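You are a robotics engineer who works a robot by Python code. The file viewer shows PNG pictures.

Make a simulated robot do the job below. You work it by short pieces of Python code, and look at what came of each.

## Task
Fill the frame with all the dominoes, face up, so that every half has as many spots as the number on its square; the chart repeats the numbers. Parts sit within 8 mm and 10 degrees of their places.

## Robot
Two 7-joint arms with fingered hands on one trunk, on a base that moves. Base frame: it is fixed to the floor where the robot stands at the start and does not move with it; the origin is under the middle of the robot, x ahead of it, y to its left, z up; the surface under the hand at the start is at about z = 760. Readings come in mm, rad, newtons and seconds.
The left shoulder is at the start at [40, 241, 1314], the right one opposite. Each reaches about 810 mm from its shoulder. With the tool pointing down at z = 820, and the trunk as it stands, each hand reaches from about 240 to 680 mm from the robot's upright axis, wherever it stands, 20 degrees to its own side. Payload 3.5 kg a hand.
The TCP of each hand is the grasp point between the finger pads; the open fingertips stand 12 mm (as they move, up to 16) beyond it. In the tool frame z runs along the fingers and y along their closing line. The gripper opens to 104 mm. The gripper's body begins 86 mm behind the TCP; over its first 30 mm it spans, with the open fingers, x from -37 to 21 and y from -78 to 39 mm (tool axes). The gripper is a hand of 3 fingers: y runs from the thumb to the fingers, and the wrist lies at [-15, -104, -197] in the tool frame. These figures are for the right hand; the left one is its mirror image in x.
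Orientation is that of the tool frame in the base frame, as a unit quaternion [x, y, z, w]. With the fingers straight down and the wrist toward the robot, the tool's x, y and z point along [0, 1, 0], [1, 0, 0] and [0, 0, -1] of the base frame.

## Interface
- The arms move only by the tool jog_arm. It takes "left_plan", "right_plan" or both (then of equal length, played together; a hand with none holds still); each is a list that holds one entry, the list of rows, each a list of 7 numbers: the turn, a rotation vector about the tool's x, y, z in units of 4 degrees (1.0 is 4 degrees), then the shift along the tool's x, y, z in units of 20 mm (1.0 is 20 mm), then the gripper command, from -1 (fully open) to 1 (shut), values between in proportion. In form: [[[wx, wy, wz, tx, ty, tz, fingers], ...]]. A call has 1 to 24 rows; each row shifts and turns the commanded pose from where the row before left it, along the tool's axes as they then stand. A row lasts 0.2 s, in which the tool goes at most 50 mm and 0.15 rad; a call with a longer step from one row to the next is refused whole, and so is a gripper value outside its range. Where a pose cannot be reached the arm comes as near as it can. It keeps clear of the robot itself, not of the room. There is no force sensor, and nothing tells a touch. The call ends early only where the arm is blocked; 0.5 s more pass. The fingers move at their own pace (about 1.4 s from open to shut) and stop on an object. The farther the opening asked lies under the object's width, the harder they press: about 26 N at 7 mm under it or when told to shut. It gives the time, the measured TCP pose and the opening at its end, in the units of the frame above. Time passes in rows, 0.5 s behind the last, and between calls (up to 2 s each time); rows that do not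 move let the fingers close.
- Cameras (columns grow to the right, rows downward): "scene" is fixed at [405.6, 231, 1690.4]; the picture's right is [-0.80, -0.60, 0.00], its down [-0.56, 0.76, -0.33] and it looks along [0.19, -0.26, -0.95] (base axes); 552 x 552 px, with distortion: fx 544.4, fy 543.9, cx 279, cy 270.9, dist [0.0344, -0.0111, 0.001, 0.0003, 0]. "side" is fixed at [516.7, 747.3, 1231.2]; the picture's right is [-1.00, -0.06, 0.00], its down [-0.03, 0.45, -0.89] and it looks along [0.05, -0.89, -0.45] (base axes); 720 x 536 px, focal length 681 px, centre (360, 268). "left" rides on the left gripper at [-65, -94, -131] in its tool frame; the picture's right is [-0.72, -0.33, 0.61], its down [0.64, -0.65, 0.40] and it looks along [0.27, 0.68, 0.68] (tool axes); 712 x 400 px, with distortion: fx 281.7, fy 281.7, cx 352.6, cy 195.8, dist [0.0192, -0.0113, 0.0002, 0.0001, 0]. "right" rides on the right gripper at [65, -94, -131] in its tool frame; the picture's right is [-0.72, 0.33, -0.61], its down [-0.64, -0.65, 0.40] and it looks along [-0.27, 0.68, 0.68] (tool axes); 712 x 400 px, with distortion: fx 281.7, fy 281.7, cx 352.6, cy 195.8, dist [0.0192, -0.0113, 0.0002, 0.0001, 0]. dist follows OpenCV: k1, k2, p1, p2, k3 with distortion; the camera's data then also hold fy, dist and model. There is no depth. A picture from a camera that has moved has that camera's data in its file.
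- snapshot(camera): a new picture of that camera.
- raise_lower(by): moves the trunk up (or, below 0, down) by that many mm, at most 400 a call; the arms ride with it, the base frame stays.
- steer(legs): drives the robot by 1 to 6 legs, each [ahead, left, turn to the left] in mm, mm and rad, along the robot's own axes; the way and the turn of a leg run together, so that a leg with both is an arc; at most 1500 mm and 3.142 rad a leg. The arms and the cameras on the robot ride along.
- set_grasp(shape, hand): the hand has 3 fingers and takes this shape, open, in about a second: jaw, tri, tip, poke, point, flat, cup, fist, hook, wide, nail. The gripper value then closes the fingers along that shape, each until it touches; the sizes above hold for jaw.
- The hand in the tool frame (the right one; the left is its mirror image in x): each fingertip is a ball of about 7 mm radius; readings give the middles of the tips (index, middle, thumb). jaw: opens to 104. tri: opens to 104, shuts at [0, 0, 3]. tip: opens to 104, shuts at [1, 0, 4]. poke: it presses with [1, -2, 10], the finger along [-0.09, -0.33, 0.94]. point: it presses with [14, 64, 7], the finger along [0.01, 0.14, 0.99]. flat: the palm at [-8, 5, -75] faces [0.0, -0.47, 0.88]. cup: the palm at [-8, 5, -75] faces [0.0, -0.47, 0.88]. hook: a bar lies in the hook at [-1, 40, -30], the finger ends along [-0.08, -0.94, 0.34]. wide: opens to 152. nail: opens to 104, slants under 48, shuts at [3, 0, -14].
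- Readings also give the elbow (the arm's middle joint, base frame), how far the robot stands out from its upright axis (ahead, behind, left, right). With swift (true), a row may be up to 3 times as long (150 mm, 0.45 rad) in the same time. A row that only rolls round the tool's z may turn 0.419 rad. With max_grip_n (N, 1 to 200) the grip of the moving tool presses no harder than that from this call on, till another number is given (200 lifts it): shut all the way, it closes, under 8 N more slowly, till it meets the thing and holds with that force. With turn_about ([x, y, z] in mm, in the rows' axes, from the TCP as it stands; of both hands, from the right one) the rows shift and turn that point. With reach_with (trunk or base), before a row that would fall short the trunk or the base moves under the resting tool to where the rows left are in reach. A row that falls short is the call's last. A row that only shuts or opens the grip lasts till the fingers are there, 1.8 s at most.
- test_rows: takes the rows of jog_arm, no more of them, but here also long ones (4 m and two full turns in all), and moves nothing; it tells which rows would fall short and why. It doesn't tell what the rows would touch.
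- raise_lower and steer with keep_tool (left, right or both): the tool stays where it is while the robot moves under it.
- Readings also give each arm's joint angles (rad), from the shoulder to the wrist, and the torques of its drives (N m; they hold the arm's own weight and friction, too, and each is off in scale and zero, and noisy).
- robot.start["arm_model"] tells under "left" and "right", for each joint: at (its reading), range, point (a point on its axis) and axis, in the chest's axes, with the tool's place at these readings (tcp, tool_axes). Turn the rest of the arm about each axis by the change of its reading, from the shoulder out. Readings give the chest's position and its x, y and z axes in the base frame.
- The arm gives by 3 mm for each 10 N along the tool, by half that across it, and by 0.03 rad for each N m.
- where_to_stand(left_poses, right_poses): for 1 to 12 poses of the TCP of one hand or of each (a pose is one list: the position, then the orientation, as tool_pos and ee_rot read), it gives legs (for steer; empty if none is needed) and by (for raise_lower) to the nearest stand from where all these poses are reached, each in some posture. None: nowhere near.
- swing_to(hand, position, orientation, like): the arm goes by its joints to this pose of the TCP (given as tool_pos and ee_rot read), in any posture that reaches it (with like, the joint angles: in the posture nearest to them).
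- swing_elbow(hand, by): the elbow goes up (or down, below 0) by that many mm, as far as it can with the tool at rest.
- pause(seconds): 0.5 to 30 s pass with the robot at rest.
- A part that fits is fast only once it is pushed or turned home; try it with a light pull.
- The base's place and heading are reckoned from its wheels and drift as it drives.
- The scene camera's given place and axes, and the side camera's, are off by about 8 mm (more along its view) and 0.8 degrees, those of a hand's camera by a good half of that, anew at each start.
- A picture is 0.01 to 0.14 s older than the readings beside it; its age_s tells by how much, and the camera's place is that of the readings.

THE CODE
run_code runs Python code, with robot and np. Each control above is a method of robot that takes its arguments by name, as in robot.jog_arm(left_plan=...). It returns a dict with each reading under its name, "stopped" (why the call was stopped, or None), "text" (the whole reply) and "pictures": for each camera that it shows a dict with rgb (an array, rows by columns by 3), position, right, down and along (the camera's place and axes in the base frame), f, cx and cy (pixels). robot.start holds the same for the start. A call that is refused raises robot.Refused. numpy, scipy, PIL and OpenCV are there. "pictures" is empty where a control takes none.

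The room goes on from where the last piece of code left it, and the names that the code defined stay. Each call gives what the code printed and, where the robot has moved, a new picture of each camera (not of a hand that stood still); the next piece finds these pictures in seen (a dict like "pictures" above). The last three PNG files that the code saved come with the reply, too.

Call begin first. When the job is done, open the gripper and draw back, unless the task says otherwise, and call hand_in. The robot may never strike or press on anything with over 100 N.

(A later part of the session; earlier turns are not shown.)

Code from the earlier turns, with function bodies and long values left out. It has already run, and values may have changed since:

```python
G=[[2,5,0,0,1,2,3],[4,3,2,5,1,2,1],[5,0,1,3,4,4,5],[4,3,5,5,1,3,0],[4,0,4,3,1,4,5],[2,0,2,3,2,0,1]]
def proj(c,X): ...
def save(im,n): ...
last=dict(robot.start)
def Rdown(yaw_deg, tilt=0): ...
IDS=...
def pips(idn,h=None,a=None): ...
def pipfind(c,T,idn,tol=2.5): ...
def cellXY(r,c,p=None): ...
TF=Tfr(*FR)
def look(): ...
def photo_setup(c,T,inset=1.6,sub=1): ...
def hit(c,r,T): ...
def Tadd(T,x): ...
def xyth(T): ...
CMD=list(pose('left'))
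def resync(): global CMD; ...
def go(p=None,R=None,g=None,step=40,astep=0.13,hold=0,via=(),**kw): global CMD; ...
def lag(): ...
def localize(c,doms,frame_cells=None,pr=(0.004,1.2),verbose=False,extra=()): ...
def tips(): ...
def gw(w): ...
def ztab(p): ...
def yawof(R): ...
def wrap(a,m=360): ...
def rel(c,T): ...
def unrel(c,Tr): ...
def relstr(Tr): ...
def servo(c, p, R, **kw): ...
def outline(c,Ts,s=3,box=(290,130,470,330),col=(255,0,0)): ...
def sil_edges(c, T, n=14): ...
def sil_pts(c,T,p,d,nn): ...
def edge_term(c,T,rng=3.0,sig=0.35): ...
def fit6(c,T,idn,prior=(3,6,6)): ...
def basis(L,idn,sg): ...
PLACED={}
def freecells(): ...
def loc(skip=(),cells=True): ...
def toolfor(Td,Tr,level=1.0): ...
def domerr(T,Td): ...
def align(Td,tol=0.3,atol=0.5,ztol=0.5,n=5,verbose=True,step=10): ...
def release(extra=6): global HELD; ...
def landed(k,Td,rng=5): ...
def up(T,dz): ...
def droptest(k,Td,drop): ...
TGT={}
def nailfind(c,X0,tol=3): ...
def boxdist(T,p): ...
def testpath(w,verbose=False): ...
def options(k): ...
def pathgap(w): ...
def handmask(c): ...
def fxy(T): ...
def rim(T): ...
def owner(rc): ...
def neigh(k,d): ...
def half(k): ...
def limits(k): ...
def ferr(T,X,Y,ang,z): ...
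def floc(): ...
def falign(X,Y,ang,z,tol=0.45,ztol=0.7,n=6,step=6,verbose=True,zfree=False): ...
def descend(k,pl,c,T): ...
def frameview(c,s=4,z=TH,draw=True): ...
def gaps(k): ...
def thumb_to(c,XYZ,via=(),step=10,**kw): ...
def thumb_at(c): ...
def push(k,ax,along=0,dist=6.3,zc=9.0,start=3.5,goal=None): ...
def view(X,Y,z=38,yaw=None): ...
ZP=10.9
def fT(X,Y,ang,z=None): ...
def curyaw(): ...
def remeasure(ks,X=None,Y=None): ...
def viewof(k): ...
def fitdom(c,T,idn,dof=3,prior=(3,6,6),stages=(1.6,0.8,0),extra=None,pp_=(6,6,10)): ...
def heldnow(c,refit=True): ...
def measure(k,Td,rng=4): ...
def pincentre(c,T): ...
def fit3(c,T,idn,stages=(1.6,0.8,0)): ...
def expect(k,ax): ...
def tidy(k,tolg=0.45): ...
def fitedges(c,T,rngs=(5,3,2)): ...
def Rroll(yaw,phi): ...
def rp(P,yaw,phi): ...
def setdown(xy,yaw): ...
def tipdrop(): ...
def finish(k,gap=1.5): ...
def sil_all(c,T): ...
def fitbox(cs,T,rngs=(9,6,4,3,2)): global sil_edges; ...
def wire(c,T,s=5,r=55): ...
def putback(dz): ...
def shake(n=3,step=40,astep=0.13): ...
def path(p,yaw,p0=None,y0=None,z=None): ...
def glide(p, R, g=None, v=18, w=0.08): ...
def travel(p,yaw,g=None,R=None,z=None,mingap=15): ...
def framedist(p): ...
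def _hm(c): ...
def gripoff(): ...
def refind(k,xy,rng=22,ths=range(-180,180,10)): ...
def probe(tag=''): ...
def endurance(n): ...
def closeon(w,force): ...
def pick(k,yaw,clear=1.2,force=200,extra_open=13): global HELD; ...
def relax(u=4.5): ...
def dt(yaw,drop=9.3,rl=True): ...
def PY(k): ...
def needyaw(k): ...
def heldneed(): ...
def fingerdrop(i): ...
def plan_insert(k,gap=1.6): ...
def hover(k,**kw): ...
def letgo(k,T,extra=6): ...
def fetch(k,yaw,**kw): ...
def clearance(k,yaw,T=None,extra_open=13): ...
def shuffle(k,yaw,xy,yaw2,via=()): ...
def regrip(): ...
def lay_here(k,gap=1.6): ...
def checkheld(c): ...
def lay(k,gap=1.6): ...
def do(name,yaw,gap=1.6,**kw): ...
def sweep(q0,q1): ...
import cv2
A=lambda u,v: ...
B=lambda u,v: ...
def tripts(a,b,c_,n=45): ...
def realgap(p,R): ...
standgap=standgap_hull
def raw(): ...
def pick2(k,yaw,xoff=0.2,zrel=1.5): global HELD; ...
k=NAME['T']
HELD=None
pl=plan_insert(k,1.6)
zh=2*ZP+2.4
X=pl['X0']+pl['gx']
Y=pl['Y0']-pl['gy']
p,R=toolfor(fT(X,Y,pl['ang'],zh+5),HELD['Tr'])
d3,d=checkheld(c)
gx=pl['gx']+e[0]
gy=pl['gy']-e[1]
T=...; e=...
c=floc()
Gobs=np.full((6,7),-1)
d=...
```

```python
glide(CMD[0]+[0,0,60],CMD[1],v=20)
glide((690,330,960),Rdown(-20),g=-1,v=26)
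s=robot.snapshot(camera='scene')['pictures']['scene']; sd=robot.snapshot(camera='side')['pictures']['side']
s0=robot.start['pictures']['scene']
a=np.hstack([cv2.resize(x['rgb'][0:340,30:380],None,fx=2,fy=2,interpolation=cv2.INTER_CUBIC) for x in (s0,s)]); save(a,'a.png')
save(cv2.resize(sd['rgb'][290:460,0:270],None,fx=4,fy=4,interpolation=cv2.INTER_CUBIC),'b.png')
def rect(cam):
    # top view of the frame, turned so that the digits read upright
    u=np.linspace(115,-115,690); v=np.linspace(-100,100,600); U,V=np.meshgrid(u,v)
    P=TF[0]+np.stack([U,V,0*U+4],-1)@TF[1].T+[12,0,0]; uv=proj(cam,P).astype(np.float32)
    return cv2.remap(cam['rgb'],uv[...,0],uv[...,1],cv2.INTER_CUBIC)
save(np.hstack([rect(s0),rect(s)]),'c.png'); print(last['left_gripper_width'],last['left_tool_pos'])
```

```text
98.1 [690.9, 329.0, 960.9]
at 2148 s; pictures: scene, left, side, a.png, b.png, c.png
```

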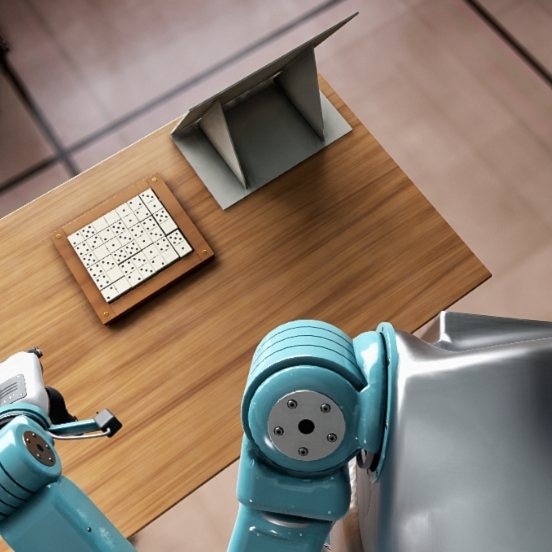

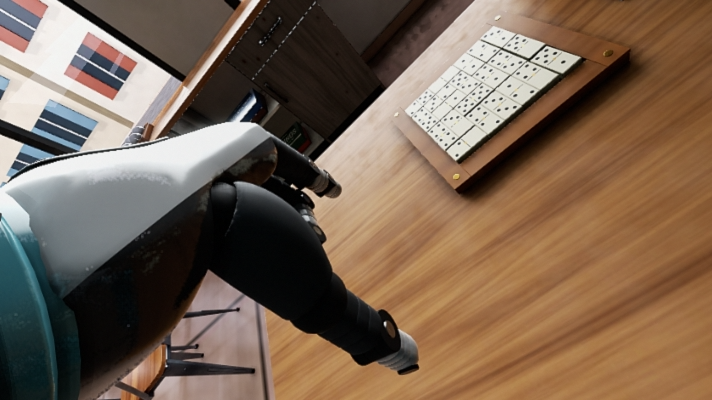

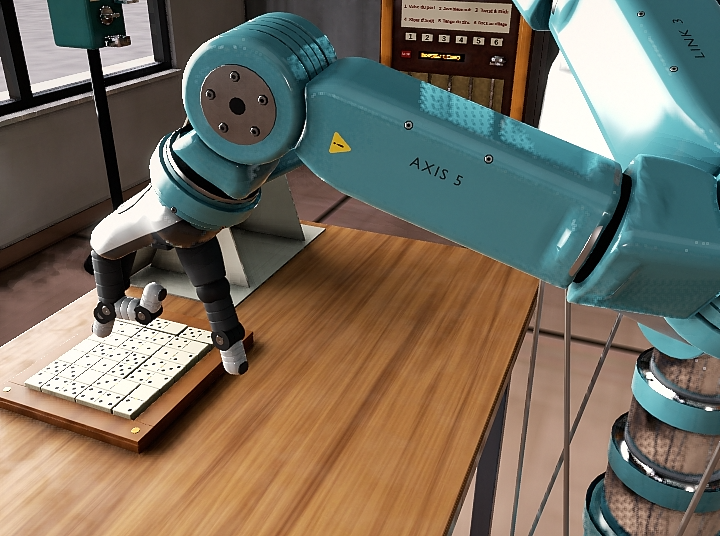

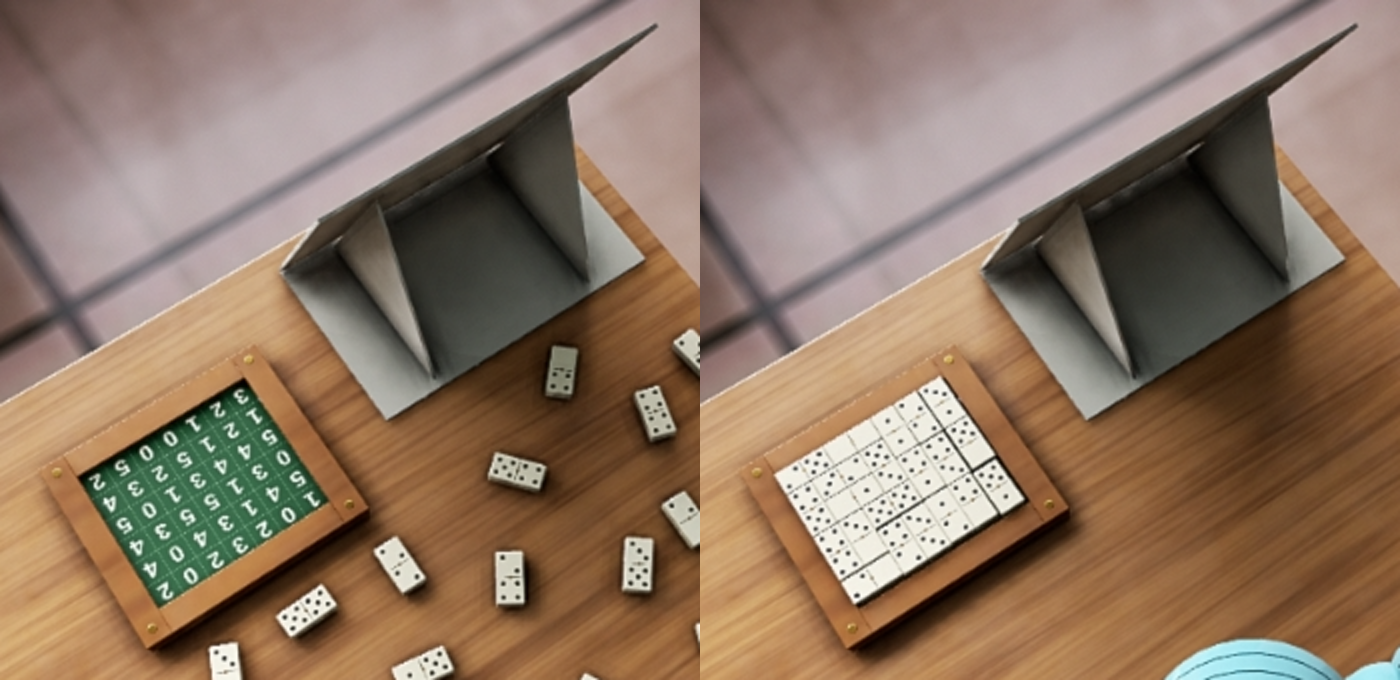

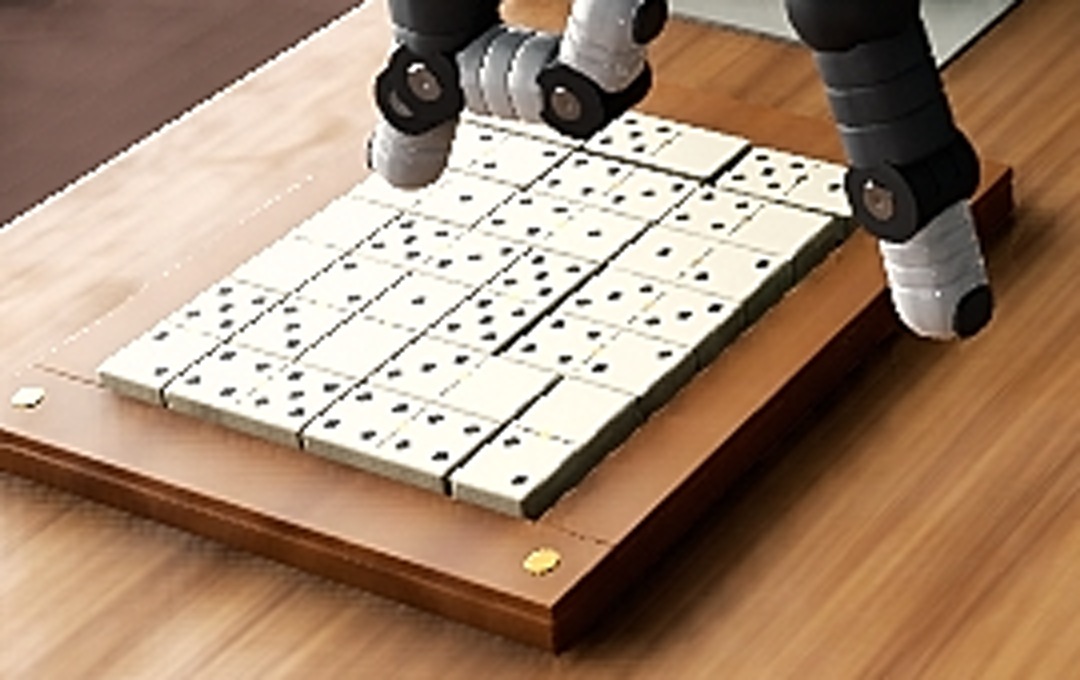

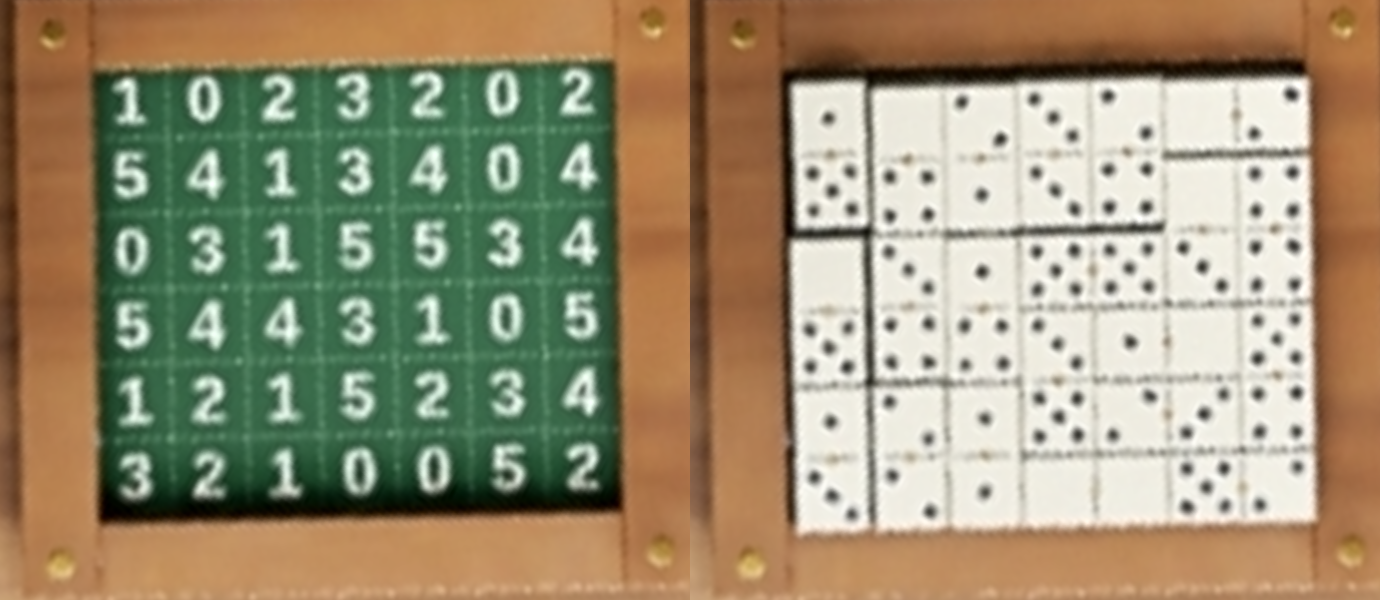

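Request:
hand_in()

```text
Handed in.
```

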